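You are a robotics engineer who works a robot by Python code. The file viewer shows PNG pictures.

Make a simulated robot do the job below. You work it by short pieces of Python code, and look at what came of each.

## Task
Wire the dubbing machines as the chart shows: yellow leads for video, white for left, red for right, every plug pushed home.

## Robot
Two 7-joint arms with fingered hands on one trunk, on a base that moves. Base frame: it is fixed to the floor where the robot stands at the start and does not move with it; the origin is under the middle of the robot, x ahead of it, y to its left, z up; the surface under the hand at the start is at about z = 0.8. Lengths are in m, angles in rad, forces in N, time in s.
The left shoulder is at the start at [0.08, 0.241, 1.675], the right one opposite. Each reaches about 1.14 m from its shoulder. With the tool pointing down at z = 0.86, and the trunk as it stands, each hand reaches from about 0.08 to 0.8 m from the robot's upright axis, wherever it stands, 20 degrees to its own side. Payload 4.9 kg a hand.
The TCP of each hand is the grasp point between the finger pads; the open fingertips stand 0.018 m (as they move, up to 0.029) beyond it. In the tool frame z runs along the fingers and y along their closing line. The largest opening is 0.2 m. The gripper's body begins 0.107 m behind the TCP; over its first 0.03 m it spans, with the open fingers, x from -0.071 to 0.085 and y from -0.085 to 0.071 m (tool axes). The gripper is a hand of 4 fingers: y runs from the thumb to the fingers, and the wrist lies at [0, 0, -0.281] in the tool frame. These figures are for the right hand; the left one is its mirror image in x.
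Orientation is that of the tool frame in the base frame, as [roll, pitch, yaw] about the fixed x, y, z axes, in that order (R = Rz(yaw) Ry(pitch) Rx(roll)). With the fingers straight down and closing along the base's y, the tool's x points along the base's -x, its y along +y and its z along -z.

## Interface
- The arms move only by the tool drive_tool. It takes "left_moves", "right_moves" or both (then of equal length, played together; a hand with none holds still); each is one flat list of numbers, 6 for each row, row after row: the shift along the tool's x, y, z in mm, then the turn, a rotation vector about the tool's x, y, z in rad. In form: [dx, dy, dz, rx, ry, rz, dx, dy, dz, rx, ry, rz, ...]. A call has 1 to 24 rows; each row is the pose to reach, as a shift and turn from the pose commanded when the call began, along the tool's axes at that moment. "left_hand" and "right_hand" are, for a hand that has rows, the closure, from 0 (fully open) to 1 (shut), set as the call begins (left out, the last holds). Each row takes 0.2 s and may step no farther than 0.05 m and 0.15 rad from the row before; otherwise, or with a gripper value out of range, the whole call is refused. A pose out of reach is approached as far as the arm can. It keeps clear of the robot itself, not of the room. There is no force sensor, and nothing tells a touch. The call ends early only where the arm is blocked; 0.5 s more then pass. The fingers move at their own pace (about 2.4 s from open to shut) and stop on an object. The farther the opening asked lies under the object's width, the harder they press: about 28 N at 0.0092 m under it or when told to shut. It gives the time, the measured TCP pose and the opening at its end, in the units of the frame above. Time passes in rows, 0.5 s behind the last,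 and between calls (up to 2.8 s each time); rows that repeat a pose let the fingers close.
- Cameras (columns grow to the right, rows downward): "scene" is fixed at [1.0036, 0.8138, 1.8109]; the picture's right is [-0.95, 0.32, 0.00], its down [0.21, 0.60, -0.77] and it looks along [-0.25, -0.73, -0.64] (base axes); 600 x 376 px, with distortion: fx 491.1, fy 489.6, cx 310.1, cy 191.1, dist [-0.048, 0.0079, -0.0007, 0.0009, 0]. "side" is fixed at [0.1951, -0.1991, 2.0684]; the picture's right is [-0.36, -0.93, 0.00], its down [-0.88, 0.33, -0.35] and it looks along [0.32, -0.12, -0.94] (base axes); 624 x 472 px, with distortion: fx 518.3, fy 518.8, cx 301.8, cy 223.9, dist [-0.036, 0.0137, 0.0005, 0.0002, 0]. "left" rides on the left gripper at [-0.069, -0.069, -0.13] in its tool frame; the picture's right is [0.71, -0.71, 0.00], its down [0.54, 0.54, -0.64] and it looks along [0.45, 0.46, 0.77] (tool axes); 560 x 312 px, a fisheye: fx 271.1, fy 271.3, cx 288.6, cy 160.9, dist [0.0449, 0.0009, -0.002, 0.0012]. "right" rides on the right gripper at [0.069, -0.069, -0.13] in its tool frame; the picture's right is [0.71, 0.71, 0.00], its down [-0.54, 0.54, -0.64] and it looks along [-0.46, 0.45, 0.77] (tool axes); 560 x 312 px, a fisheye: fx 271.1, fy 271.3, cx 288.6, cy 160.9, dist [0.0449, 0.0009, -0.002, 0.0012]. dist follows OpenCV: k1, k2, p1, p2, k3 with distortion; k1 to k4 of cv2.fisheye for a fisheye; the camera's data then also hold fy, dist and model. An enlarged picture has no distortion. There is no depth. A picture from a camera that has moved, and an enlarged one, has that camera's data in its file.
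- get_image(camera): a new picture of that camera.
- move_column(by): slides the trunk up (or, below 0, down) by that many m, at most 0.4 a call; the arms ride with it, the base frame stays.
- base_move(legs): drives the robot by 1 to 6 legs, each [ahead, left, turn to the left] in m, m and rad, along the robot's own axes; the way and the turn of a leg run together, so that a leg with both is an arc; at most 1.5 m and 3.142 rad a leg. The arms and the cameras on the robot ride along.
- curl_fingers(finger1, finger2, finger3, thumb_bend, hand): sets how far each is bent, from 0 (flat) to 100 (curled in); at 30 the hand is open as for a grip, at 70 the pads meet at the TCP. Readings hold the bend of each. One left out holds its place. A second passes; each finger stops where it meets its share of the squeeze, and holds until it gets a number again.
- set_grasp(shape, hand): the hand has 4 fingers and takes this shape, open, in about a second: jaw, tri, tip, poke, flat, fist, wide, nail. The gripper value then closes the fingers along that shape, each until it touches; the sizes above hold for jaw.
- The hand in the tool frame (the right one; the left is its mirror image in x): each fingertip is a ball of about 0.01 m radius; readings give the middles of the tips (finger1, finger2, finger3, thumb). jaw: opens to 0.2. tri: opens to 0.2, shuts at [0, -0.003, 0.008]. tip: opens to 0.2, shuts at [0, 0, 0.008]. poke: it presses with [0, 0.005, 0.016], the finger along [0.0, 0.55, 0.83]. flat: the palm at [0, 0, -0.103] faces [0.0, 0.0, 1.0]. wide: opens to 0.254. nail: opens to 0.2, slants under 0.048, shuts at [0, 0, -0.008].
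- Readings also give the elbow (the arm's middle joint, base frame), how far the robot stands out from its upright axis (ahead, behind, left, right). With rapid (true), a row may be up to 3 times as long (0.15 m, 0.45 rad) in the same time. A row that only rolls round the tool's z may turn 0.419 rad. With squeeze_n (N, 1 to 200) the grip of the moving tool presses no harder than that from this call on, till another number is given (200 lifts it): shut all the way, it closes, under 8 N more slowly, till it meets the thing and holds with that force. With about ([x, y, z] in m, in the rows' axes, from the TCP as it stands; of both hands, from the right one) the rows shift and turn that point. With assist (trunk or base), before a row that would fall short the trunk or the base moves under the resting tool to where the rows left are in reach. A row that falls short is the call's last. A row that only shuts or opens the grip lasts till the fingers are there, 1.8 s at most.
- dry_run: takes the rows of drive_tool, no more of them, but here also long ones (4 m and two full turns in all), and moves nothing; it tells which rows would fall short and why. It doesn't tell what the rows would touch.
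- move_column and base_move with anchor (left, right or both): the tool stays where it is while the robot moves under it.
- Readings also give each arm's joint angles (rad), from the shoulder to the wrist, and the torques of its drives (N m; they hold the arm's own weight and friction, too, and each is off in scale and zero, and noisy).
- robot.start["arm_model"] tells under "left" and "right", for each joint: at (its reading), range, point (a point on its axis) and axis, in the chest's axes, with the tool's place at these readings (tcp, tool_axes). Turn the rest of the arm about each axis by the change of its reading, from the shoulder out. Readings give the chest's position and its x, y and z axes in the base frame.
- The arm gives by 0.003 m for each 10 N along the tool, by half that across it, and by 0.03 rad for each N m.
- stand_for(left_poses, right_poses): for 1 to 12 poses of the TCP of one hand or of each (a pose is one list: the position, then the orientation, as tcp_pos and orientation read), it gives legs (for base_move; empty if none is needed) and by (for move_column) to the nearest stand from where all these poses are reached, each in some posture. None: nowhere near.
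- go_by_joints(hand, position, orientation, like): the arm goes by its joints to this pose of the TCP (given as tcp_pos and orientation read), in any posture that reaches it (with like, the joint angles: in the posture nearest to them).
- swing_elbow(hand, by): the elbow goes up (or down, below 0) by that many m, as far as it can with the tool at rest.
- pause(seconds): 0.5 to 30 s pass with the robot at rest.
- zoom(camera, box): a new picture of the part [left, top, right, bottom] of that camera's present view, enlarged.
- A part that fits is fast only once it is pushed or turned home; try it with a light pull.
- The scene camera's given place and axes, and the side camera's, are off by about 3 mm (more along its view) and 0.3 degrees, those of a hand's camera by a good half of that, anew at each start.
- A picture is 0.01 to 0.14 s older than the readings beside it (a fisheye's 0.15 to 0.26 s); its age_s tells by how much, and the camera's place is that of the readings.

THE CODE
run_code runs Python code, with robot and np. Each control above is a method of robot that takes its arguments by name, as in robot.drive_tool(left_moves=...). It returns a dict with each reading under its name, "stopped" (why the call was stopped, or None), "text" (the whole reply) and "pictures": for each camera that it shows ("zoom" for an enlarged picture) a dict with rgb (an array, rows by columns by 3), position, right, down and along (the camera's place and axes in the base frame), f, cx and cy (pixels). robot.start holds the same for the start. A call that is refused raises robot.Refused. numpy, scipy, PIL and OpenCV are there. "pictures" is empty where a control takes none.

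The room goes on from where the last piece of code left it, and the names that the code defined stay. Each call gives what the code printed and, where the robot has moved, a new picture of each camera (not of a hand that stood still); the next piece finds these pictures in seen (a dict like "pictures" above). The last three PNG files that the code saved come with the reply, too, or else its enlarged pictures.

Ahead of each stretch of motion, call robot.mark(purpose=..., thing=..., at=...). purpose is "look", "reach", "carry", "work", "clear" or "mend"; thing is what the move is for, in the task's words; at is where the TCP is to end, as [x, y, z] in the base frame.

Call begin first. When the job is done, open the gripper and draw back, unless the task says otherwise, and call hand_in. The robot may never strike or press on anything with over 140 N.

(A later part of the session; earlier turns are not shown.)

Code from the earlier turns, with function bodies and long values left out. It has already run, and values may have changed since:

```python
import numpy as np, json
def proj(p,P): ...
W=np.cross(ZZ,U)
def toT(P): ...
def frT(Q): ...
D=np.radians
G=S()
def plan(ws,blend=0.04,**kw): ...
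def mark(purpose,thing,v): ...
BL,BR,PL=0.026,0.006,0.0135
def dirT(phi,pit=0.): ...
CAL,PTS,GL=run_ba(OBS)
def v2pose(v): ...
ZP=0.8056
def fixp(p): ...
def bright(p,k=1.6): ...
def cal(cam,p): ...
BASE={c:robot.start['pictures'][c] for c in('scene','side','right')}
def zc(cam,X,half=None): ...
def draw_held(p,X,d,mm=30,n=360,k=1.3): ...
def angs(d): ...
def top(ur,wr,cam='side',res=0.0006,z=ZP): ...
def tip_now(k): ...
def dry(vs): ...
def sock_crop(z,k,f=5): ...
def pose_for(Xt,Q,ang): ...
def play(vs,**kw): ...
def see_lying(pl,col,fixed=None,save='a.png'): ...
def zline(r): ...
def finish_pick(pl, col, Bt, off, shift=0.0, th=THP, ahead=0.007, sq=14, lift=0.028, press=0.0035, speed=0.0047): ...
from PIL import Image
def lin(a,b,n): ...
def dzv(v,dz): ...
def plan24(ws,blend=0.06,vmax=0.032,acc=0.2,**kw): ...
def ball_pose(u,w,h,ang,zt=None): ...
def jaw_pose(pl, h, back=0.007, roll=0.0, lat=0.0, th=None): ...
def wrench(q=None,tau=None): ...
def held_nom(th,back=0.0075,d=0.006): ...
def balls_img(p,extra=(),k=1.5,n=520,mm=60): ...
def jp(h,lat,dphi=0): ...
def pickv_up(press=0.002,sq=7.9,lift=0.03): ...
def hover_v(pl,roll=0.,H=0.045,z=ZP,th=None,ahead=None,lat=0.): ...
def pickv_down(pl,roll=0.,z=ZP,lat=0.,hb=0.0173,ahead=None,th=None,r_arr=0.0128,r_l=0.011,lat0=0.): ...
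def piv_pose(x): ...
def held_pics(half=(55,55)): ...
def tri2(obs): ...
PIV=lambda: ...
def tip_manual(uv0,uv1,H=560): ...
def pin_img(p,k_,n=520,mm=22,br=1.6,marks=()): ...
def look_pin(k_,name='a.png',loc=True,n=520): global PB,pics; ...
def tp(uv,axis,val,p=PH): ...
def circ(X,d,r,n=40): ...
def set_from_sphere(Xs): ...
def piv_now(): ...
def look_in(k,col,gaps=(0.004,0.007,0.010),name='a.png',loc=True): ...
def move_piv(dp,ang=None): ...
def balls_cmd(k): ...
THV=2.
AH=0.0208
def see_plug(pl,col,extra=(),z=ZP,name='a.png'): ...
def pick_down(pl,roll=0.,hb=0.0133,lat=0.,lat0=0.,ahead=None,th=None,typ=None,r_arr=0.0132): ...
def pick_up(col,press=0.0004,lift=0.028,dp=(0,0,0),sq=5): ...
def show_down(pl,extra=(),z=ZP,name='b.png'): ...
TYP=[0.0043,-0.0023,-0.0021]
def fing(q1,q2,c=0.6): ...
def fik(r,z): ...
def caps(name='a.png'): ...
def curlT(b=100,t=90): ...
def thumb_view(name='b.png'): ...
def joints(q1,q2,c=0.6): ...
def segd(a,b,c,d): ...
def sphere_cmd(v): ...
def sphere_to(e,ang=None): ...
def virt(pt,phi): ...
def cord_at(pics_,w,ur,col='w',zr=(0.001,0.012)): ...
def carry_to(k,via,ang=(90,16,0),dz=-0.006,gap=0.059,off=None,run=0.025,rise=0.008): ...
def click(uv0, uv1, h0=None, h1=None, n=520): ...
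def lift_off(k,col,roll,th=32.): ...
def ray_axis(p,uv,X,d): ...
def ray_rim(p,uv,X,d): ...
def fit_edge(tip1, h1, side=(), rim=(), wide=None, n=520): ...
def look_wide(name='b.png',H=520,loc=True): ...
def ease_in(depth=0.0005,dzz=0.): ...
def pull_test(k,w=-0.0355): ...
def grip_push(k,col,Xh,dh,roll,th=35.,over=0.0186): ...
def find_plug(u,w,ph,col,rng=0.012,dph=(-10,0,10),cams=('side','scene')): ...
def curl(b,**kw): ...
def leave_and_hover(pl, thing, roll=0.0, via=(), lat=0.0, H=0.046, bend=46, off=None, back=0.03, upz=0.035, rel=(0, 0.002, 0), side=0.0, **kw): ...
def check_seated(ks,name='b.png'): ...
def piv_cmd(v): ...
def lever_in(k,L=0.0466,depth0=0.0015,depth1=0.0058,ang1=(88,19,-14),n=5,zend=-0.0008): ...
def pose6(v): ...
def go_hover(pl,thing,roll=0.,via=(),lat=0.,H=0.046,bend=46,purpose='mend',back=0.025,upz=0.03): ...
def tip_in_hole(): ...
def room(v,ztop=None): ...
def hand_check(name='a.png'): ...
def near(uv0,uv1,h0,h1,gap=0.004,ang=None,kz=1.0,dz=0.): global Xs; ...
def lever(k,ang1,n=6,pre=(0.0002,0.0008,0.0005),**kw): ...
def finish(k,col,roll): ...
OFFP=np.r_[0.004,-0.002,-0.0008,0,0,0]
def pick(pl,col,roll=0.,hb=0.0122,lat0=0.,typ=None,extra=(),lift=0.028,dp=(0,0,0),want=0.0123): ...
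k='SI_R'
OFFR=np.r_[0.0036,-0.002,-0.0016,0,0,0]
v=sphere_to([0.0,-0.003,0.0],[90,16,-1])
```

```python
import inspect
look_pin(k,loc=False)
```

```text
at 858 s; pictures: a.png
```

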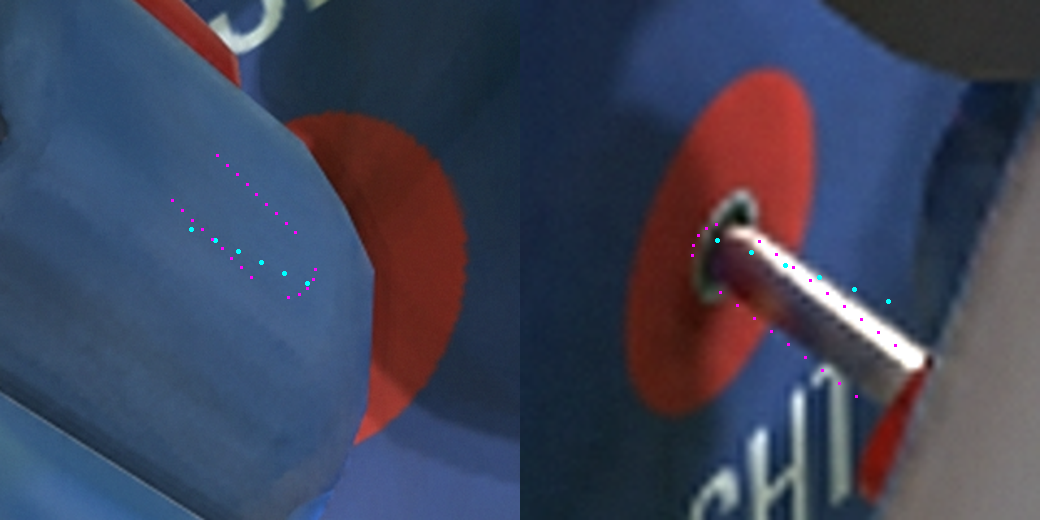

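```python
lever(k,(89,19,0),n=5,pre=(0.0002,0.0009,0.0008))
```

```text
t 858.9  | cmd [ 0.2194 -0.0359  0.8189] [90. 16. -1.] | m-c [ 4.5 -1.6 -0.4] | r,z,x,y [ 11.  -11.5   0.3   0.3] | F [ 0.1  0.3 -0.3]
locate ['SI_L', 'SI_R'] true-meas [-0.9  0.1 -1.6] true-cmd [ 3.5 -1.5 -2. ] [0.07 0.23 0.01] res mm 0.2
pivot [ -2.6 -42.  -14.5] L now 45.9
room 5.6
t 860.7  | cmd [ 0.2219 -0.0346  0.8327] [89. 19.  0.] | m-c [ 3.9 -2.3 -0.8] | r,z,x,y [ 10.8 -11.5   0.   -0.7] | F [0.7 1.9 0.3]
([0.0109, -0.0007, -0.0121], [-0.0108, -0.0007, -0.0109])
locate ['SI_R'] true-meas [-0.2 -0.2 -0.5] true-cmd [ 3.7 -2.5 -1.3] [0.08 0.17 0.11] res mm 0.04
pivot [  0.1 -41.8  -0.3]
at 861 s; pictures: scene, right, side, a.png
```

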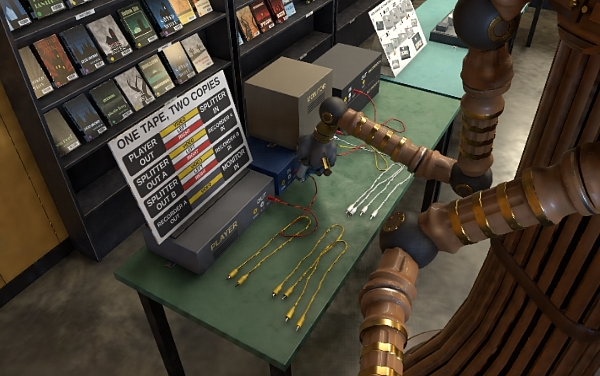

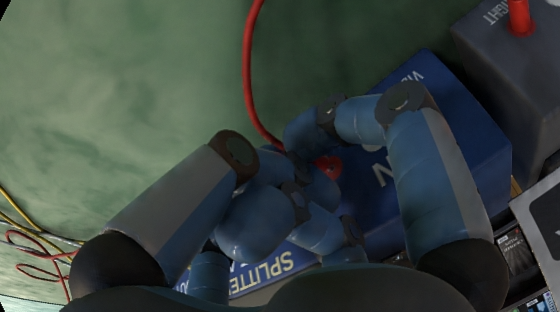

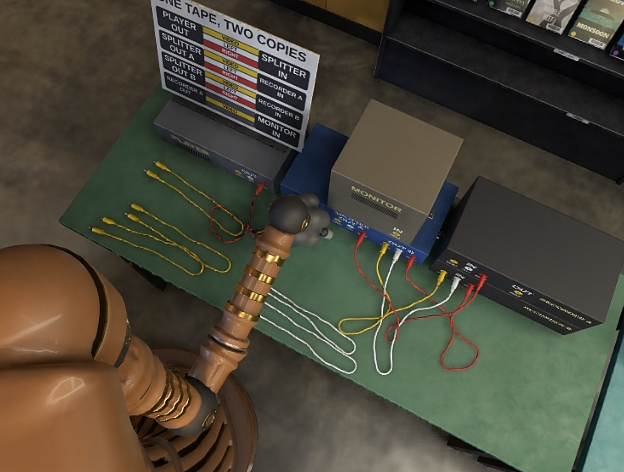

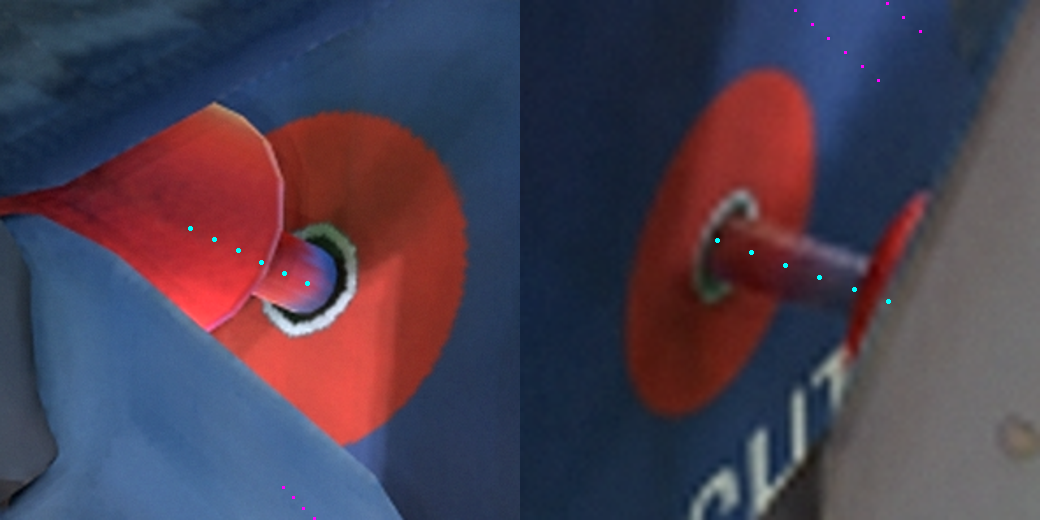

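```python
look_pin(k,loc=False)
```

```text
at 861 s; pictures: a.png
```

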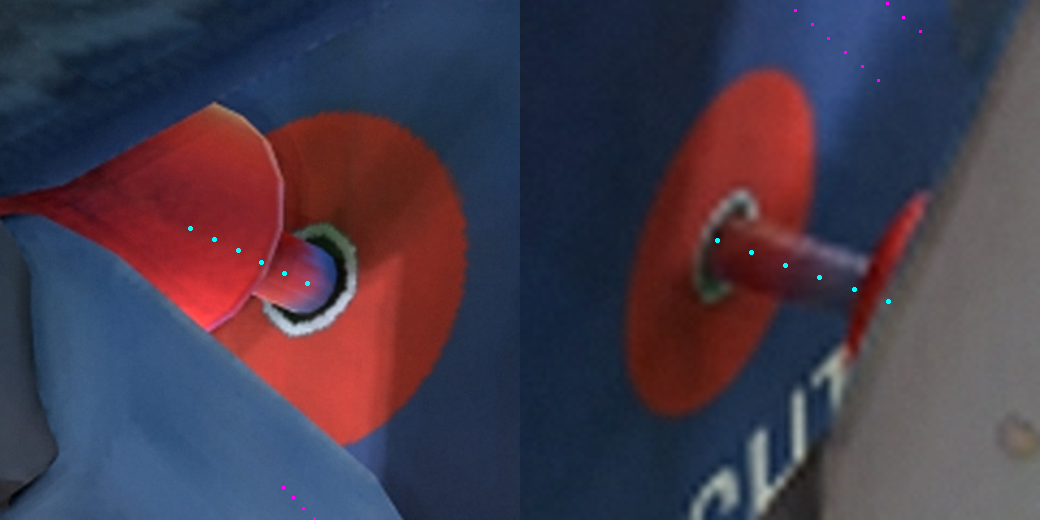

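```python
a=G.c.copy(); a[1]+=0.0006; mark('carry',G.thing,a); play([a])
ok=finish(k,'r',-7); print(ok)
```

```text
t 861.2  | cmd [ 0.2219 -0.034   0.8327] [89. 19.  0.] | m-c [ 3.7 -1.8 -0.4] | r,z,x,y [ 10.9 -10.8   0.1  -0.6] | F [0.8 2.  0.5]
t 863.1  | cmd [ 0.2213 -0.0409  0.8537] [90. 32. -7.] | m-c [ 4.5 -0.3 -0.3] | r,z,x,y [  9.5 -12.   -0.1   0. ] | F [ 0.1  0.1 -0.2]
curl 65.5 t 864.4  | cmd [ 0.2213 -0.0409  0.8537] [90. 32. -7.] | m-c [ 4.4 -0.4 -0.5] | r,z,x,y [16.   2.2 -0.3  0. ] | F [ 0.4  0.1 -0. ]
[[0.0157, 0.0003, 0.002], [-0.0003, -0.0239, -0.0712], [-0.0162, -0.0003, 0.0023], [0.0005, 0.0246, -0.0278]]
locate ['SI_V'] true-meas [-0.8 -0.1 -0.3] true-cmd [ 3.6 -0.6 -0.8] [ 0.06  0.23 -0.05] res mm 0.05
gap mm 11.1 pitch 11.4 yaw -1.5 score 0.30
relief in tool [  4.1 -12.8  30.5] tips [-0.0006 -0.048   0.0223]
grip at [ -1.1 -43.4  -9.2]
t 866.3  | cmd [ 0.2204 -0.0395  0.8265] [88.5 37.  -7. ] | m-c [ 3.2 -1.1 -1. ] | r,z,x,y [21.8  8.2 -0.5  0.1] | F [ 0.1 -0.5  0.1]
locate ['SI_R'] true-meas [ 0.6 -0.3  0. ] true-cmd [ 3.9 -1.4 -1. ] [0.34 0.11 0.07] res mm 0.05
miss [-0.3  0.8  0.8]
curl 70 t 867.6  | cmd [ 0.2204 -0.0395  0.8265] [88.5 37.  -7. ] | m-c [ 3.1 -1.6 -0.8] | r,z,x,y [10.3 10.  -0.9  0. ] | F [0.9 1.6 0.2]
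curl 100 t 868.5  | cmd [ 0.2204 -0.0395  0.8265] [88.5 37.  -7. ] | m-c [ 3.2 -1.2 -0.9] | r,z,x,y [10.5  8.4 -0.5  0.1] | F [0.6 0.7 0.6]
([0.0099, -0.0001, 0.0089], [-0.011, 0.0003, 0.0078])
t 870.2  | cmd [ 0.2205 -0.0261  0.8392] [90. 35. -7.] | m-c [ 3.6 -6.5 -2.8] | r,z,x,y [10.1  8.5 -0.5 -4.4] | F [0.8 9.6 0.7]
([0.0096, -0.0045, 0.0083], [-0.0106, -0.0044, 0.0087])
locate ['SI_V', 'SI_R'] true-meas [0.5 0.6 1.1] true-cmd [ 4.1 -5.9 -1.7] [-0.07 -0.06  0.01] res mm 0.1
balls [  0.4 -38.8  -0.9]
t 871.5  | cmd [ 0.2194 -0.0142  0.8425] [90. 35. -7.] | m-c [ 3.6 -8.4 -3.2] | r,z,x,y [10.1  8.  -1.  -7.4] | F [ 0.1 15.8  2.1]
([0.0092, -0.0077, 0.0081], [-0.0111, -0.0072, 0.008])
locate ['SI_V', 'SI_R'] true-meas [ 0.8 -0.1  0.1] true-cmd [ 4.4 -8.5 -3.1] [-0.12 -0.3  -0.02] res mm 0.12
balls [  0.1 -32.3  -0.2]
t 872.8  | cmd [ 0.2216 -0.0324  0.8357] [90. 35. -7.] | m-c [ 2.2  1.4 -2.2] | r,z,x,y [ 9.8  7.8 -1.2  2. ] | F [ 0.7 -3.4  1. ]
([0.0085, 0.0018, 0.0081], [-0.011, 0.0022, 0.0074])
True
at 873 s; pictures: scene, right, side, a.png
```

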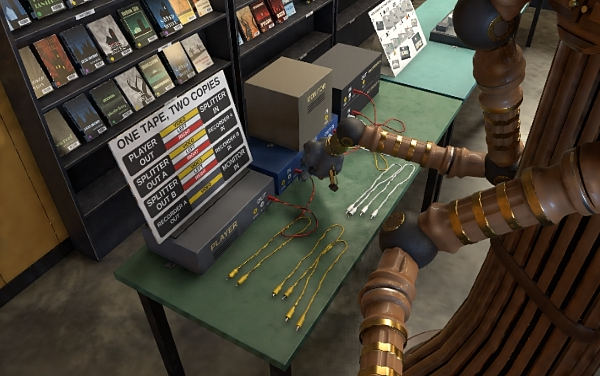

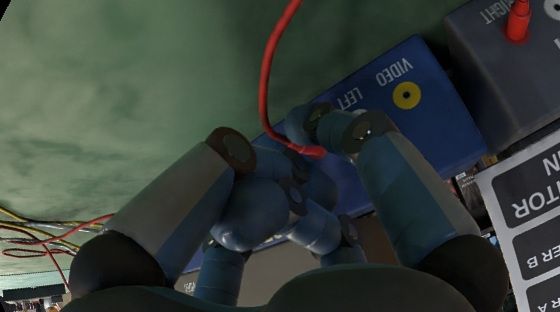

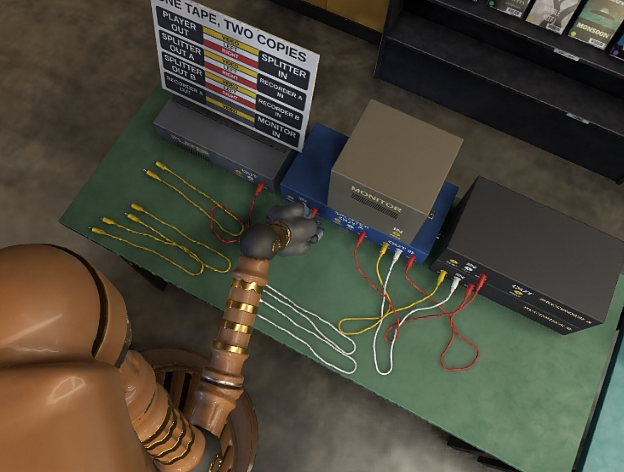

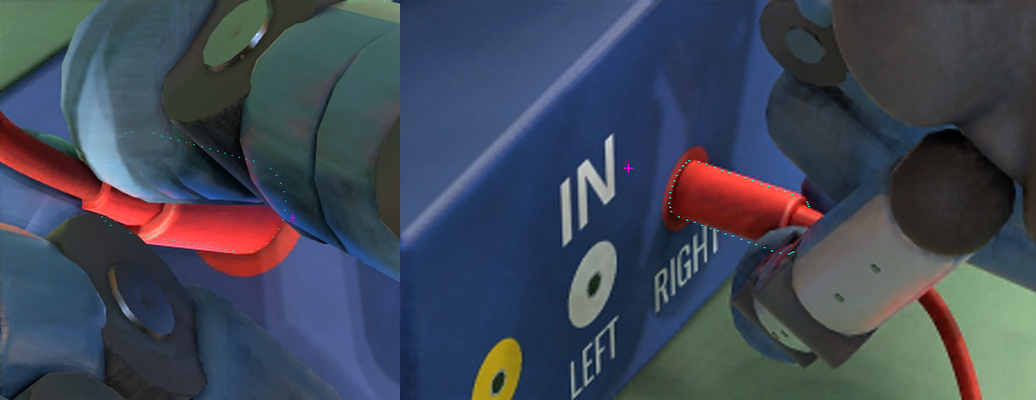

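```python
G.used.add(k); print(G.used)
top((0.10,0.62),(-0.36,0.02),res=0.0005)
```

```text
{'SA_R', 'SB_V', 'RB_L', 'RB_V', 'RA_R', 'SB_L', 'P_R', 'SB_R', 'RB_R', 'SI_R'}
at 873 s; pictures: 3598_zoom.png, 3599_zoom.png, 3600_zoom.png
```

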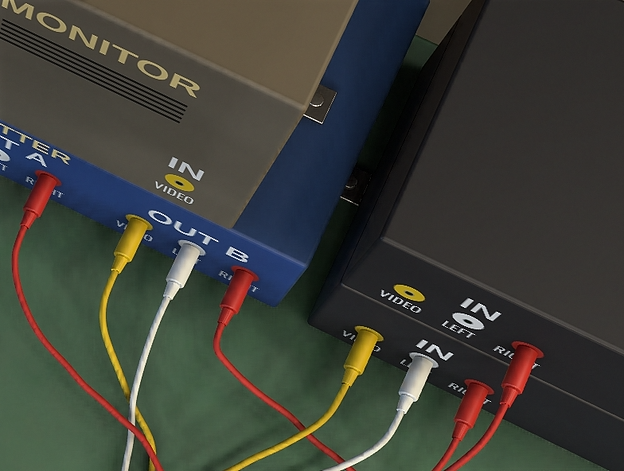

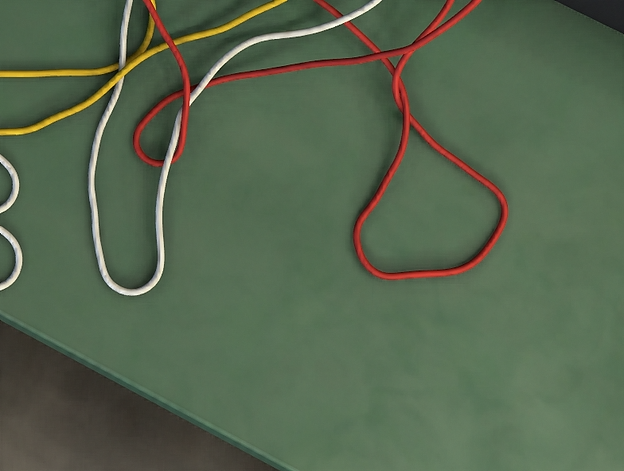

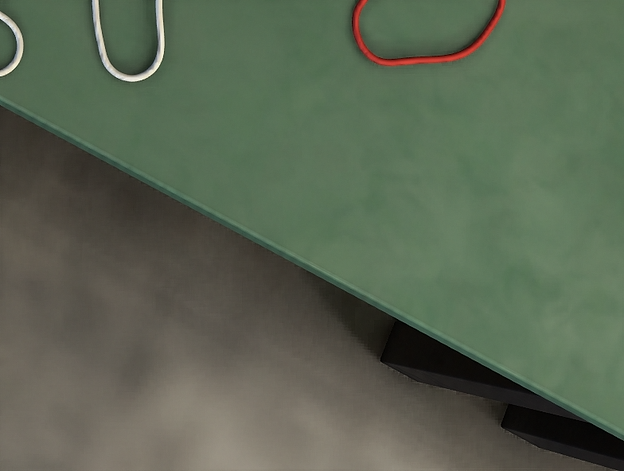

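```python
a=top((0.10,0.62),(-0.36,0.02),cam='scene',res=0.0006); print(type(a))
a.save('a.png') if hasattr(a,'save') else None
b=top((0.10,0.62),(-0.36,0.02),cam='side',res=0.0006); b.save('b.png')
X=frT([0.18,-0.25,ZP]); z=zc('scene',X,(30,18.8)); Image.fromarray(z['rgb']).save('c.png')
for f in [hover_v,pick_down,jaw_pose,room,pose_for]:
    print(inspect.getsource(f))
```

```text
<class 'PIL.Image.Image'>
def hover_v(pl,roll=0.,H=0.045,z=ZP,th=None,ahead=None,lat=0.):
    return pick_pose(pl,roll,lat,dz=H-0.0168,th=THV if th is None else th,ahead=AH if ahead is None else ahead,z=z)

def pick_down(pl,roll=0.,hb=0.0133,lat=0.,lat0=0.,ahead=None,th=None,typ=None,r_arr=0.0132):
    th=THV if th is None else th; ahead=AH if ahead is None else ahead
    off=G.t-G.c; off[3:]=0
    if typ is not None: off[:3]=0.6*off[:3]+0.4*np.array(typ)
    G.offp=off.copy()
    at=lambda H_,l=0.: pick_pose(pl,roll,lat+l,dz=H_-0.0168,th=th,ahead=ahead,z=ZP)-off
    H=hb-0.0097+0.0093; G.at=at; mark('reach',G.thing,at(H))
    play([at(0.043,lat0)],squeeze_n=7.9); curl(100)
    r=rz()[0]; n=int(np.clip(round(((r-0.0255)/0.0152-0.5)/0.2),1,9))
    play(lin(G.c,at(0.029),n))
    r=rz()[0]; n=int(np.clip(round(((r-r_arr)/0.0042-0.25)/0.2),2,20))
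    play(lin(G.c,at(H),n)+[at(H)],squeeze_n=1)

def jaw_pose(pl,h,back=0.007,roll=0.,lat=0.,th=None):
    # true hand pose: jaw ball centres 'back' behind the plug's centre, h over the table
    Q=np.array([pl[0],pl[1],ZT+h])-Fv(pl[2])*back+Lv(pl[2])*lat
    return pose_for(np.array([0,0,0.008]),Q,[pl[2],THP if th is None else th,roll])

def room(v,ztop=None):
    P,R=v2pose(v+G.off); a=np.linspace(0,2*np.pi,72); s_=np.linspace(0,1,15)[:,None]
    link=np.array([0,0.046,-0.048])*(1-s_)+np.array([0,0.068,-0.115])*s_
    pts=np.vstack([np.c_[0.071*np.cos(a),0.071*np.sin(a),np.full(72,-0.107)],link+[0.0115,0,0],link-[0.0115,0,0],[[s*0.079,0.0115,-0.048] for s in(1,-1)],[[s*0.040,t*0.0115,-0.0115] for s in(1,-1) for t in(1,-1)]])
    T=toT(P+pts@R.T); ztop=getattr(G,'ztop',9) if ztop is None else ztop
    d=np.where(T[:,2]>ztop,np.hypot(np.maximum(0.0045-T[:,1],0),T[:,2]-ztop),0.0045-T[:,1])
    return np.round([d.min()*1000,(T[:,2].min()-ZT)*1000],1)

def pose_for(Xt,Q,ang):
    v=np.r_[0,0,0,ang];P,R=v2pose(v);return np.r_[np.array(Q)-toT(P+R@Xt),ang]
at 873 s; pictures: a.png, b.png, c.png
```

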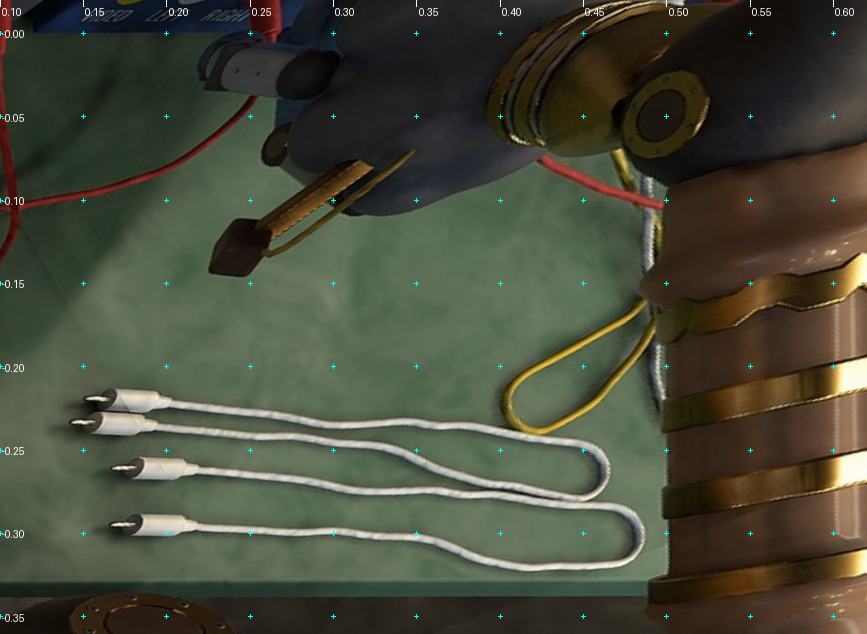

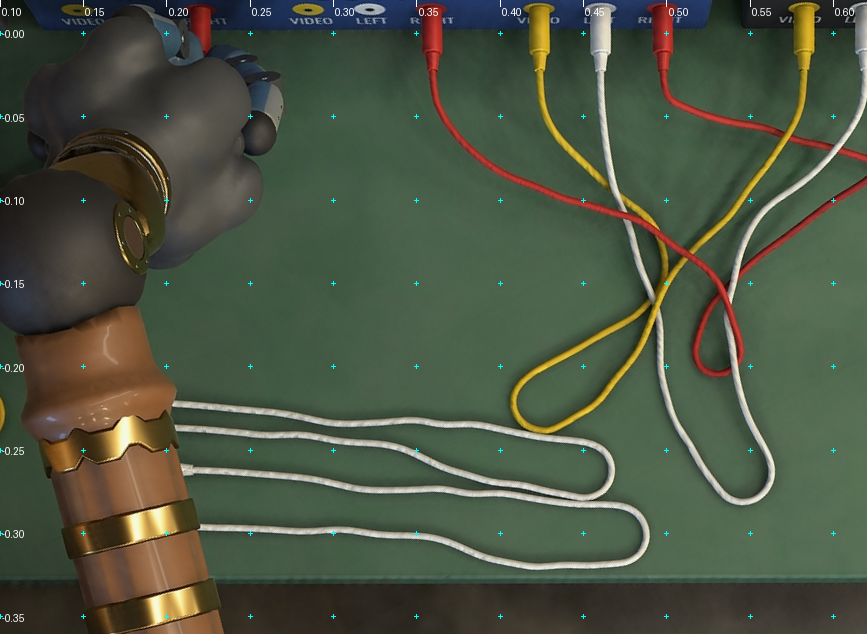

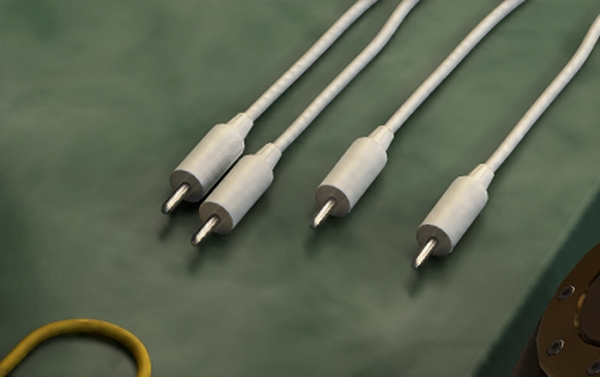

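```python
print(THV,AH,TYP,OFFP,OFFR,PIV(),BL,PL)
pl=find_plug(.191,-.295,180,'w',cams=('scene',),rng=0.004)
X=frT([0.19,-0.28,ZP]); z=zc('scene',X,(30,18.8)); draw_held(z,frT([pl[0],pl[1],ZP]),dirT(pl[2]),mm=100,n=500,k=1.3).save('a.png')
print(G.c,G.r['right_joint angles'])
```

```text
2.0 0.0208 [0.0043, -0.0023, -0.0021] [ 0.004  -0.002  -0.0008  0.      0.      0.    ] [ 0.0036 -0.002  -0.0016  0.      0.      0.    ] [ 0.0003  0.     -0.004 ] 0.026 0.0135
[  0.1933  -0.2951 179.3831] 0.41
[ 0.2216 -0.0324  0.8357 90.     35.     -7.    ] [0.106, -0.457, 0.599, 2.121, 0.002, -1.15, 0.23]
at 873 s; pictures: a.png
```

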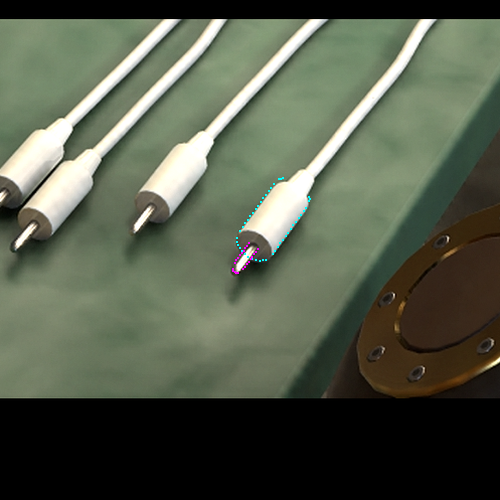

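```python
h=hover_v(pl,-7,H=0.046)-OFFP; print(np.round(h,4))
via=[[0.22,-0.18,0.895,135,12,-7]]
ok=dry(plan24([np.array(via[0],float),h],blend=0.08,vmax=0.046,acc=0.35)); print(ok)
if ok:
    leave_and_hover(pl,'white lead, first plug',roll=-7,via=via,rel=(0,0.0025,0))
    pl=see_plug(pl,'w'); check_seated(['SI_R'])
```

```text
[  0.2095  -0.2925   0.8292 179.3831   2.      -7.    ]
every row is in reach
True
t 873.5  | cmd [ 0.2216 -0.0299  0.8357] [90. 35. -7.] | m-c [ 4.5 -0.8 -2.1] | r,z,x,y [10.8  8.  -0.7  0.9] | F [ 1.1 -1.9  1.7]
curl 46 t 874.8  | cmd [ 0.2216 -0.0299  0.8357] [90. 35. -7.] | m-c [ 4.8 -1.2 -1.9] | r,z,x,y [16.6  8.1 -0.   0.5] | F [0.4 0.  0.1]
t 876.0  | cmd [ 0.2216 -0.0624  0.8707] [90. 35. -7.] | m-c [ 3.7 -1.6 -0.9] | r,z,x,y [22.2  8.8 -0.3  0.4] | F [ 0.6  0.2 -0.5]
15 rows
every row is in reach
t 879.5  | cmd [ 0.2098 -0.2935  0.8371] [179.4   2.   -7. ] | m-c [ 4.7 -1.6 -3.4] | r,z,x,y [70.4  8.3 -0.1  0.6] | F [ 0.4 -0.1  0.6]
[[0.0703, 0.0005, 0.0087], [0.0008, -0.0239, -0.0724], [-0.0706, 0.0007, 0.0079], [0.001, 0.0224, -0.0249]] [-0.195, -0.984, 0.539, 2.396, 0.386, -1.379, -0.874]
locate ['SA_V', 'SA_L', 'P_L'] true-meas [ 1.2 -1.  -0.3] true-cmd [ 5.9 -2.6 -3.7] [ 0.07  0.08 -0.04] res mm 0.26
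hand cam [  0.1938  -0.2949 178.6362] 0.68 vs given [ 0.5  0.1 -0.7]
two cams [ 0.193  -0.2945  0.8045] [178.6   0.7] [(np.float32(0.68), np.float32(0.55)), (np.float32(0.43), np.float32(0.25))]
at 879 s; pictures: scene, right, side, a.png, b.png
```

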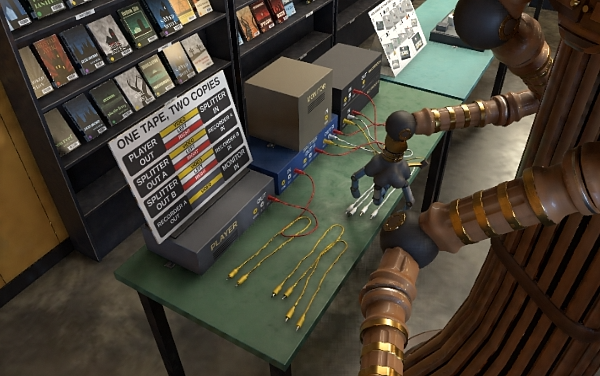

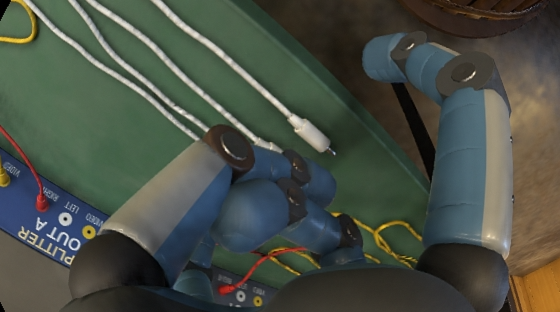

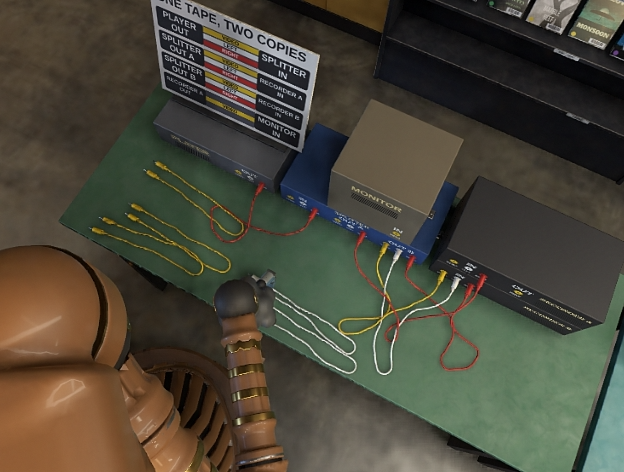

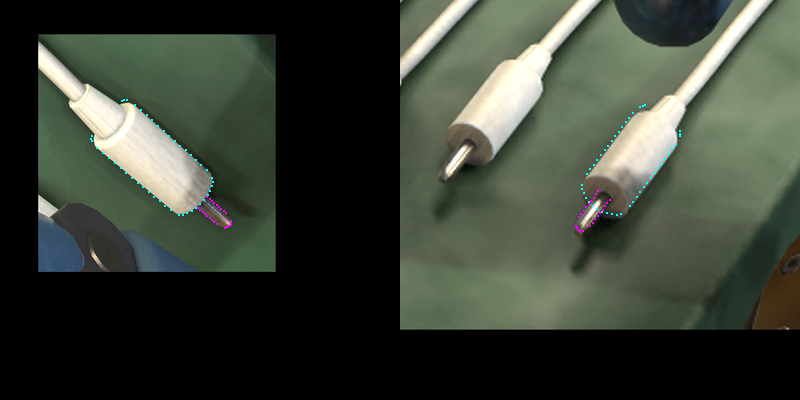

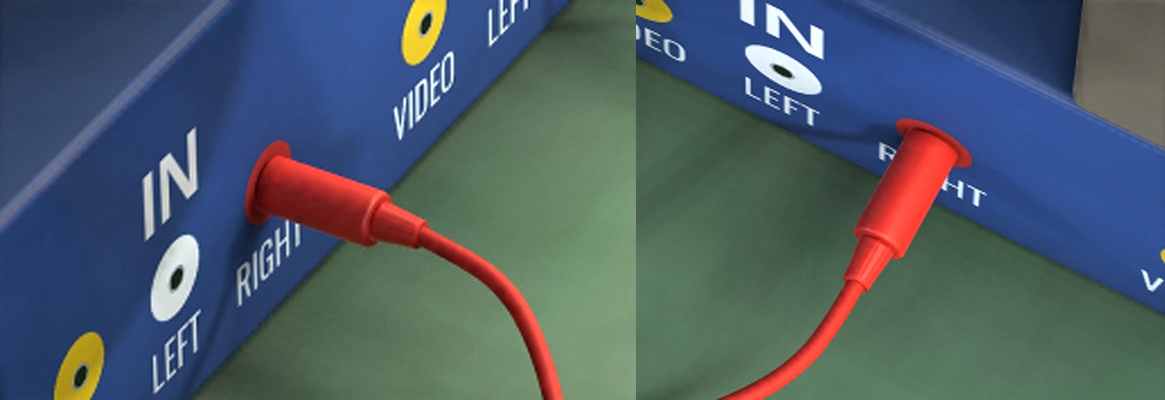

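```python
def nb_clear(v,kn):
    # distance (mm) from the right finger's axis to the axis of the seated neighbour (barrel, relief)
    P,R=v2pose(v+np.r_[G.off[:3],0,0,0]); s=np.linspace(0,1,12)[:,None]
    a=np.array([-0.0105,0,-0.0115]); b=np.array([-0.040,0,-0.0115]); c=np.array([-0.079,0,-0.048])
    T=toT(P+np.vstack([a+(b-a)*s,b+(c-b)*s])@R.T)
    out=[]
    for w0,w1 in((0,-0.026),(-0.026,-0.037)):
        N=PTS[kn]+np.c_[np.zeros(12),np.linspace(w0,w1,12),np.zeros(12)]
        out.append(np.linalg.norm(T[:,None]-N[None],axis=2).min()*1000)
    return np.round(out,1)
k='RA_L'; G.ztop=0.984; G.off=OFFR.copy()
for th,ro,pit in[(16,-16,16),(16,-16,20),(13,-18,22),(13,-24,22),(10,-20,20),(8,-20,18),(13,-24,27)]:
    v=pose_for(PIV(),PTS[k]+[0,0.0015-0.0466*np.cos(D(pit)),-0.0466*np.sin(D(pit))],[90,th,ro])-G.off
    print(th,ro,pit,nb_clear(v,'RA_R'),room(v))
pl=np.array([0.1933,-0.2948,178.6])
ok=pick(pl,'w',roll=-7,typ=[0.005,-0.0025,-0.0022]); print(ok)
if ok:
    carry_to(k,[[0.212,-0.28,0.868,165,6,-7],[0.235,-0.215,0.90,128,11,-9],[0.34,-0.155,0.93,102,14,-12],[0.52,-0.14,0.945,93,14,-16],[0.605,-0.13,0.95,90,14,-18]],ang=(90,14,-20),dz=-0.008,gap=0.066,run=0.02,rise=0.016)
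    look_wide(); look_pin(k,loc=False); tip_now(k)
```

```text
16 -16 16 [20.   9.7] [ 10.5 106.2]
16 -16 20 [18.6  7.8] [  9.3 103.1]
13 -18 22 [17.6  6.8] [  4.1 100.9]
13 -24 22 [18.5  8.9] [ 3.7 96.8]
10 -20 20 [18.3  8.3] [  0.4 101.7]
8 -20 18 [19.   9.4] [ -1.9 103.6]
13 -24 27 [16.1  5.6] [ 2.  93.1]
t 880.2  | cmd [ 0.2082 -0.2929  0.8364] [178.6   2.   -7. ] | m-c [ 4.  -2.6 -1.1] | r,z,x,y [70.4  8.3 -0.1  0.6] | F [ 0.6 -0.1  1.5]
curl 100 t 881.5  | cmd [ 0.2082 -0.2929  0.8364] [178.6   2.   -7. ] | m-c [ 3.6 -2.8 -0.9] | r,z,x,y [52.7  7.  -0.2  0.2] | F [ 0.3 -0.   0.8]
t 883.2  | cmd [ 0.2082 -0.2929  0.8224] [178.6   2.   -7. ] | m-c [ 2.9 -1.4 -2.6] | r,z,x,y [26.9 -1.3 -0.7  0.6] | F [ 0.3 -0.1  0.8]
t 886.7  | cmd [ 0.2082 -0.2929  0.8052] [178.6   2.   -7. ] | m-c [ 4.3 -2.1 -1.3] | r,z,x,y [ 11.4 -10.1  -0.1   0.4] | F [ 0.1 -0.3  1.2]
locate ['SA_V', 'SA_L'] true-meas [-0.   0.2  0. ] true-cmd [ 4.2 -2.  -1.3] [ 0.09 -0.47  0.01] res mm 0.11
balls z 14.4 final 14.8 press 2.0 rear face [ 0.2  6.2 -1.5]
t 887.3  | cmd [ 0.2082 -0.2929  0.8032] [178.6   2.   -7. ] | m-c [ 5.5 -0.3 -1.2] | r,z,x,y [ 10.7 -10.1  -0.8   0.6] | F [-0.1 -0.   0.3]
curl 100 t 888.2  | cmd [ 0.2082 -0.2929  0.8032] [178.6   2.   -7. ] | m-c [ 5.6 -0.4 -1. ] | r,z,x,y [  9.9 -10.4   0.1   0. ] | F [-0.4 -0.  -0.9]
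t 889.5  | cmd [ 0.2082 -0.2929  0.8312] [178.6   2.   -7. ] | m-c [ 4.5 -1.1 -2.6] | r,z,x,y [11.  -9.4 -0.4 -0.2] | F [ 0.2 -0.1  0.2]
[[0.0105, -0.0002, -0.0091], [0.0001, -0.0193, -0.074], [-0.0114, -0.0002, -0.0096], [0.0005, 0.0242, -0.0262]]
True
24 rows
every row is in reach
t 894.6  | cmd [ 0.6111 -0.0591  0.9175] [ 90.  14. -20.] | m-c [ 3.6  1.  -1.4] | r,z,x,y [10.1 -9.   0.4  0.2] | F [ 0.8  0.2 -0.6]
([0.0105, -0.0002, -0.0091], [-0.0098, 0.0006, -0.0088]) [-0.483, -0.579, 1.724, 1.815, 0.326, -1.525, -0.307]
locate ['RA_V', 'RA_L'] true-meas [ 1.7 -0.5  0.4] true-cmd [ 5.2  0.5 -0.9] [-0.09  0.19 -0.16] res mm 0.16
tip-socket mm [ -2.9 -17.4   5.2] [95.6 15.2]
at 895 s; pictures: scene, right, side, b.png, a.png
```

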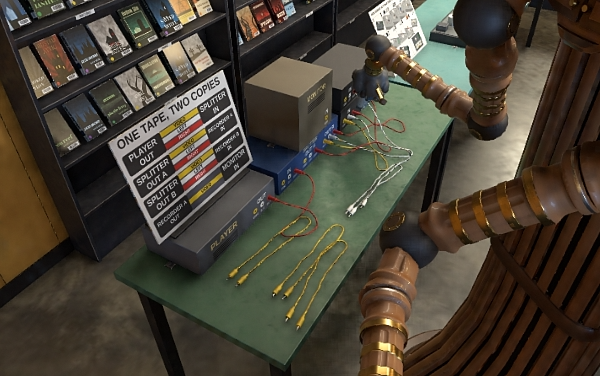

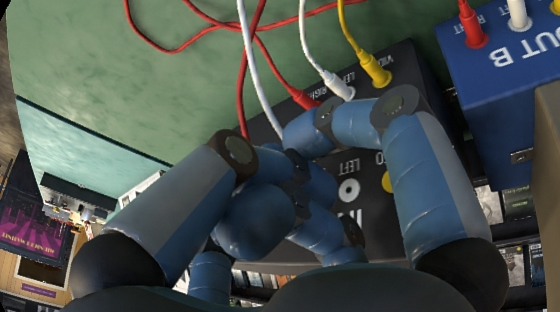

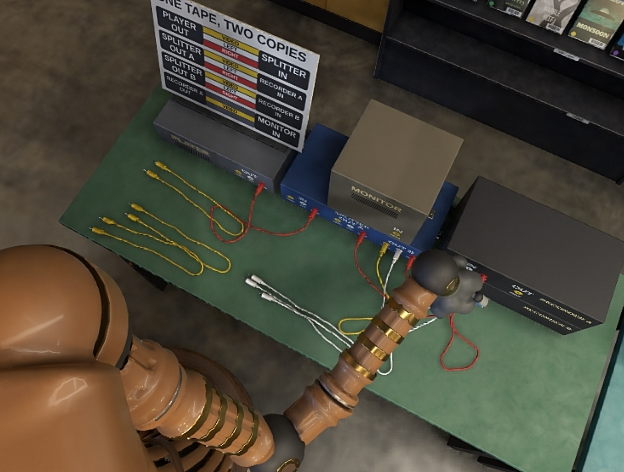

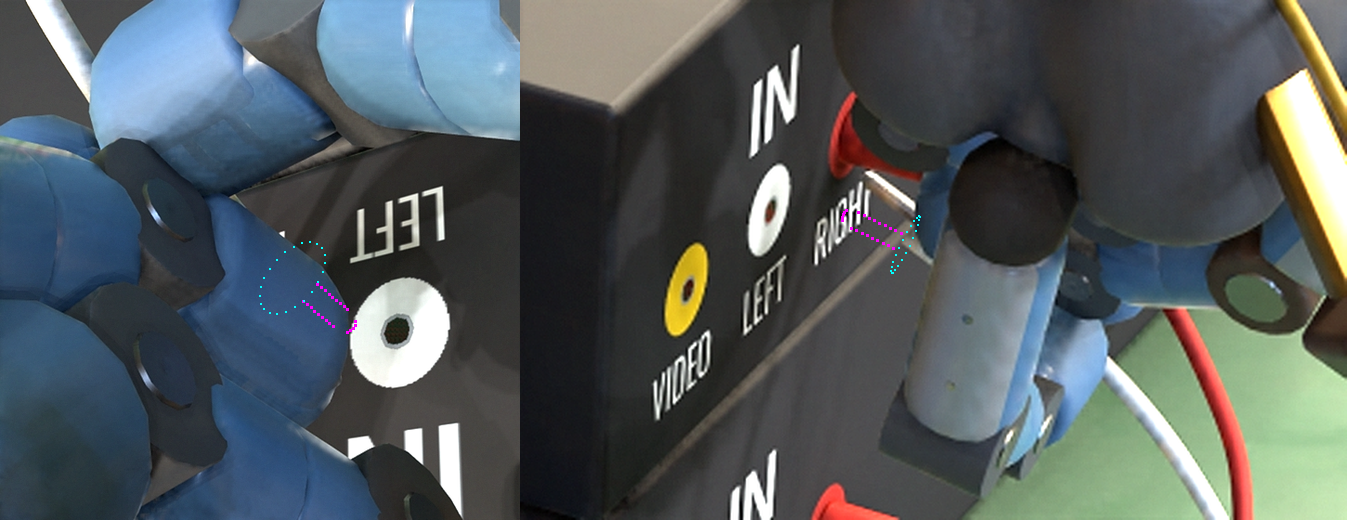

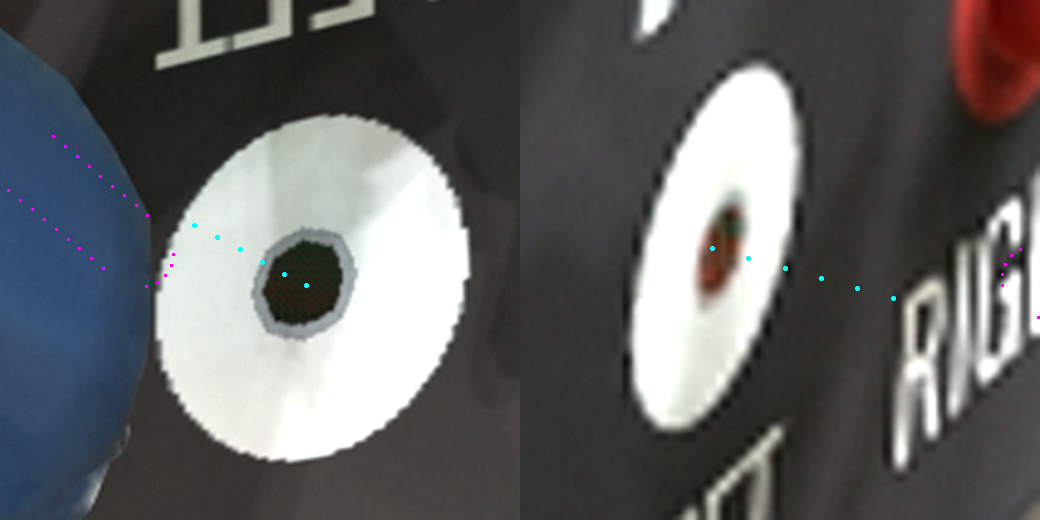

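```python
print(toT(cal('scene',BASE['scene'])['position']),toT(cal('side',BASE['side'])['position']),toT(cal('right',BASE['right'])['position']))
Xe=G.tP+G.tR@G.Xt
p=fixp(zc('right',Xe+G.tR@G.dt*0.008,(25,25))); z=zc('scene',Xe+G.tR@G.dt*0.01,(10,6.27)); sd=zc('side',Xe,(30,22.7))
Image.fromarray(bright(p,2.0)['rgb']).resize((800,800),Image.LANCZOS).save('a.png')
Image.fromarray(bright(z,1.6)['rgb']).resize((1200,752),Image.LANCZOS).save('b.png')
Image.fromarray(bright(sd,1.6)['rgb']).save('c.png'); print(p['rgb'].shape,z['rgb'].shape)
```

```text
[-0.8491 -0.6754  1.8113] [ 0.4245 -0.4473  2.0653] [ 0.5131 -0.1561  0.9947]
(560, 560, 3) (377, 600, 3)
at 895 s; pictures: a.png, b.png, c.png
```

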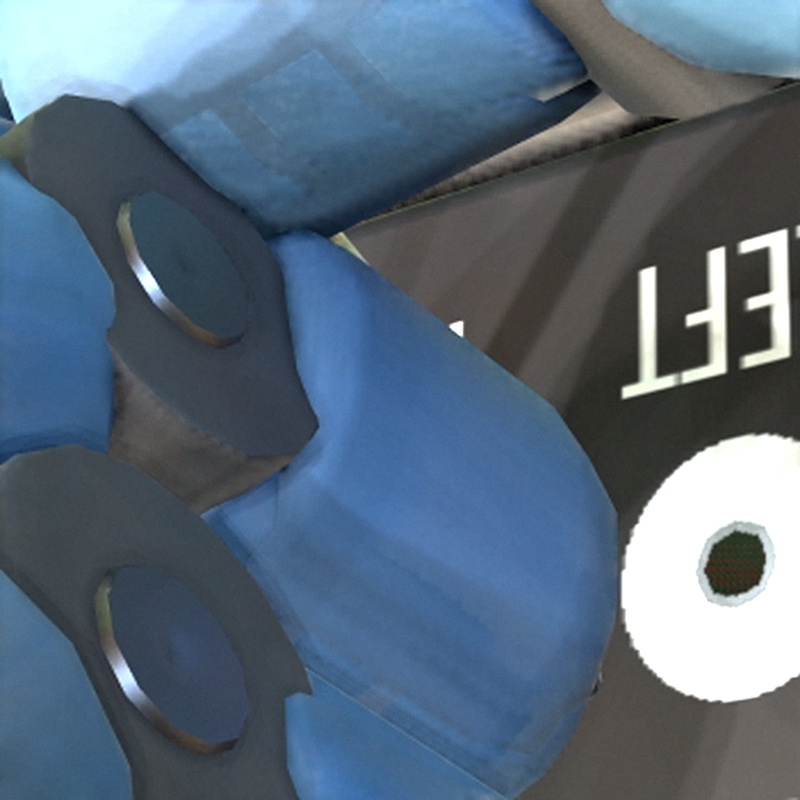

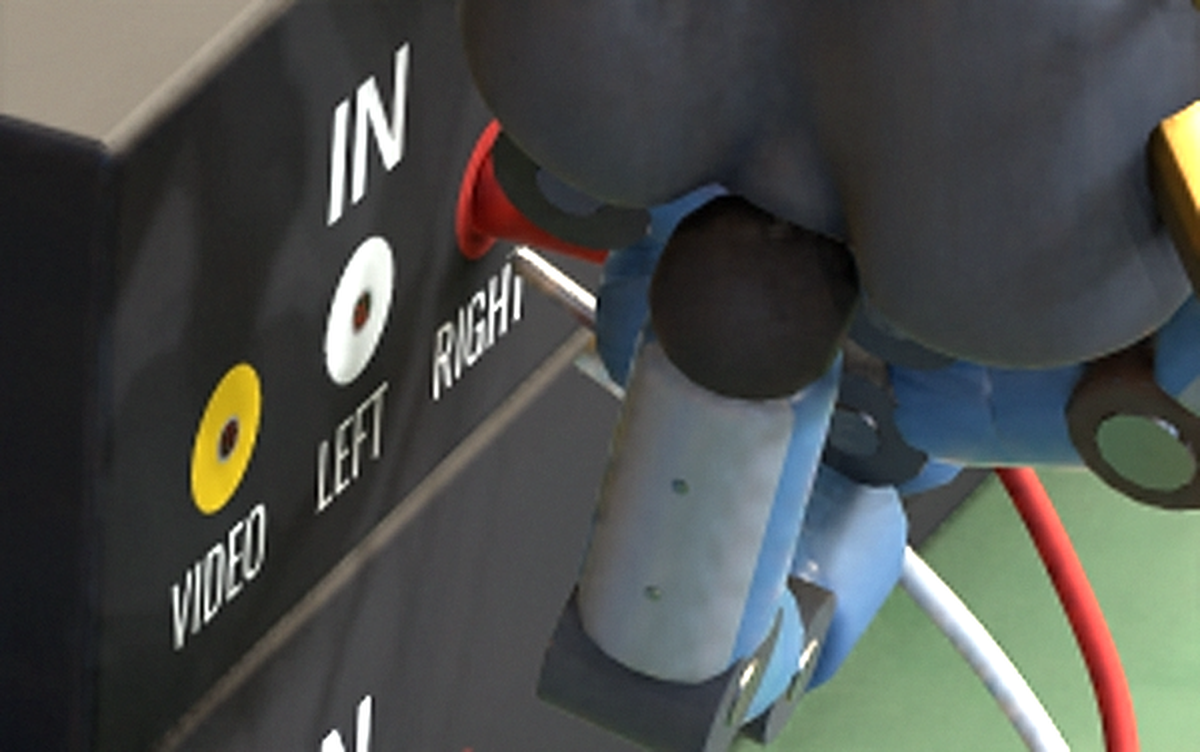

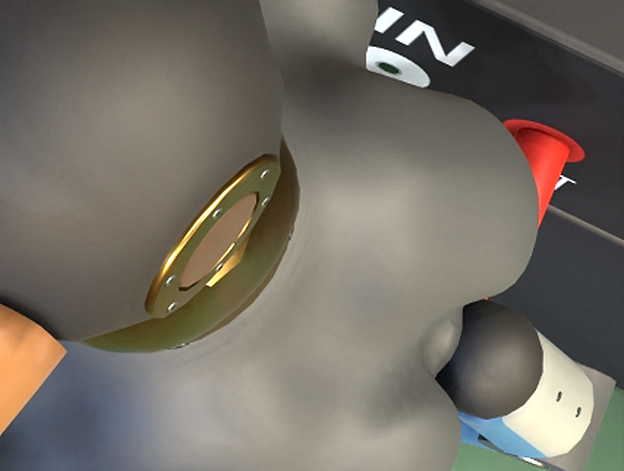

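```python
x0=np.array([572,672])*560/800-.5; h0=np.array([735,563])*560/800-.5
x1=np.array([526,263])/2-.5; h1=np.array([361,312])/2-.5
S=frT(PTS[k])
print(h0-proj(p,S)[0],h1-proj(z,S)[0])
Xs,rs=tri2([(p,x0-(h0-proj(p,S)[0])),(z,x1-(h1-proj(z,S)[0]))]); print(rs,np.round((toT(Xs)-PTS[k])*1000,1))
set_from_sphere(Xs); G.e_s=toT(Xs)-PTS[k]; G.off=G.t-G.c
look_wide(loc=False)
```

```text
[-1.987  -2.0811] [1.0972 0.2677]
[ 0.0056 -0.0107  0.0032 -0.0105] [ -3.3 -23.   14.5]
sphere-socket [ -3.3 -23.   14.5] slide,pitch,yaw [-0.1 14.6 -3.6] world [97.  28.2]
at 895 s; pictures: b.png
```

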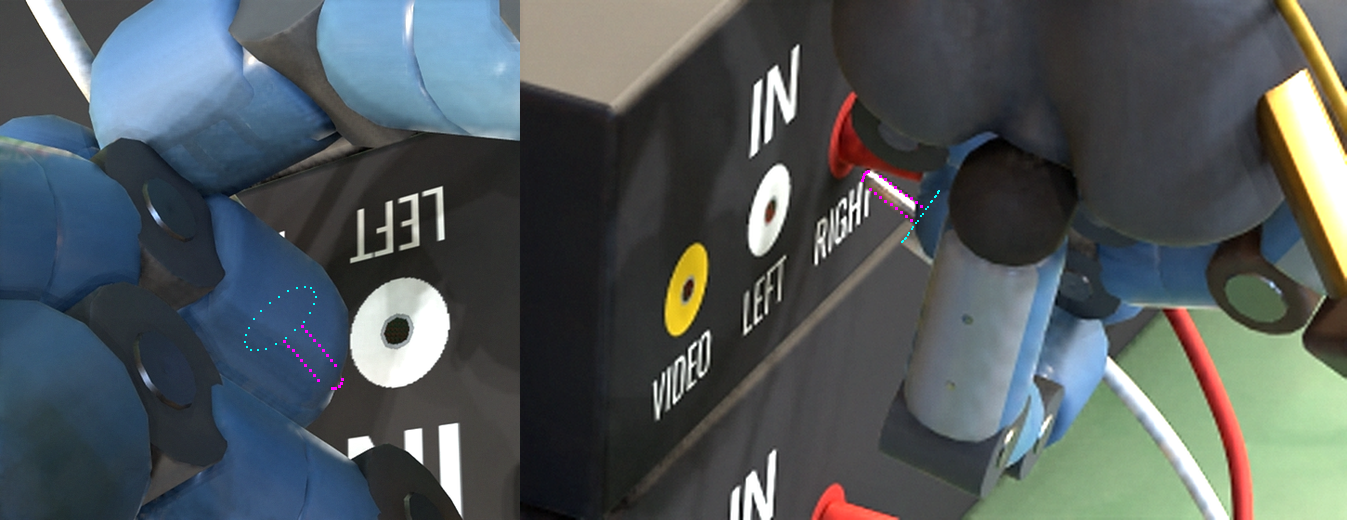

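```python
res=[]
for ph in (90,85,80,76,72,68):
  for th in (8,10,12,14):
    for ro in (-20,-25,-30,-35):
        v=sphere_to([0,0.0005,0],(ph,th,ro)); P,R=v2pose(v+G.off); d=R@G.dt
        res.append((ph,th,ro,round(np.degrees(np.arccos(d@W)),1),*angs(d),*nb_clear(v,'RA_R'),room(v)[0]))
for r_ in res:
    if r_[-1]>2 and r_[-2]>11 and r_[3]<28.5: print(np.round(r_,1))
look_pin(k,loc=False)
```

```text
at 895 s; pictures: a.png
```

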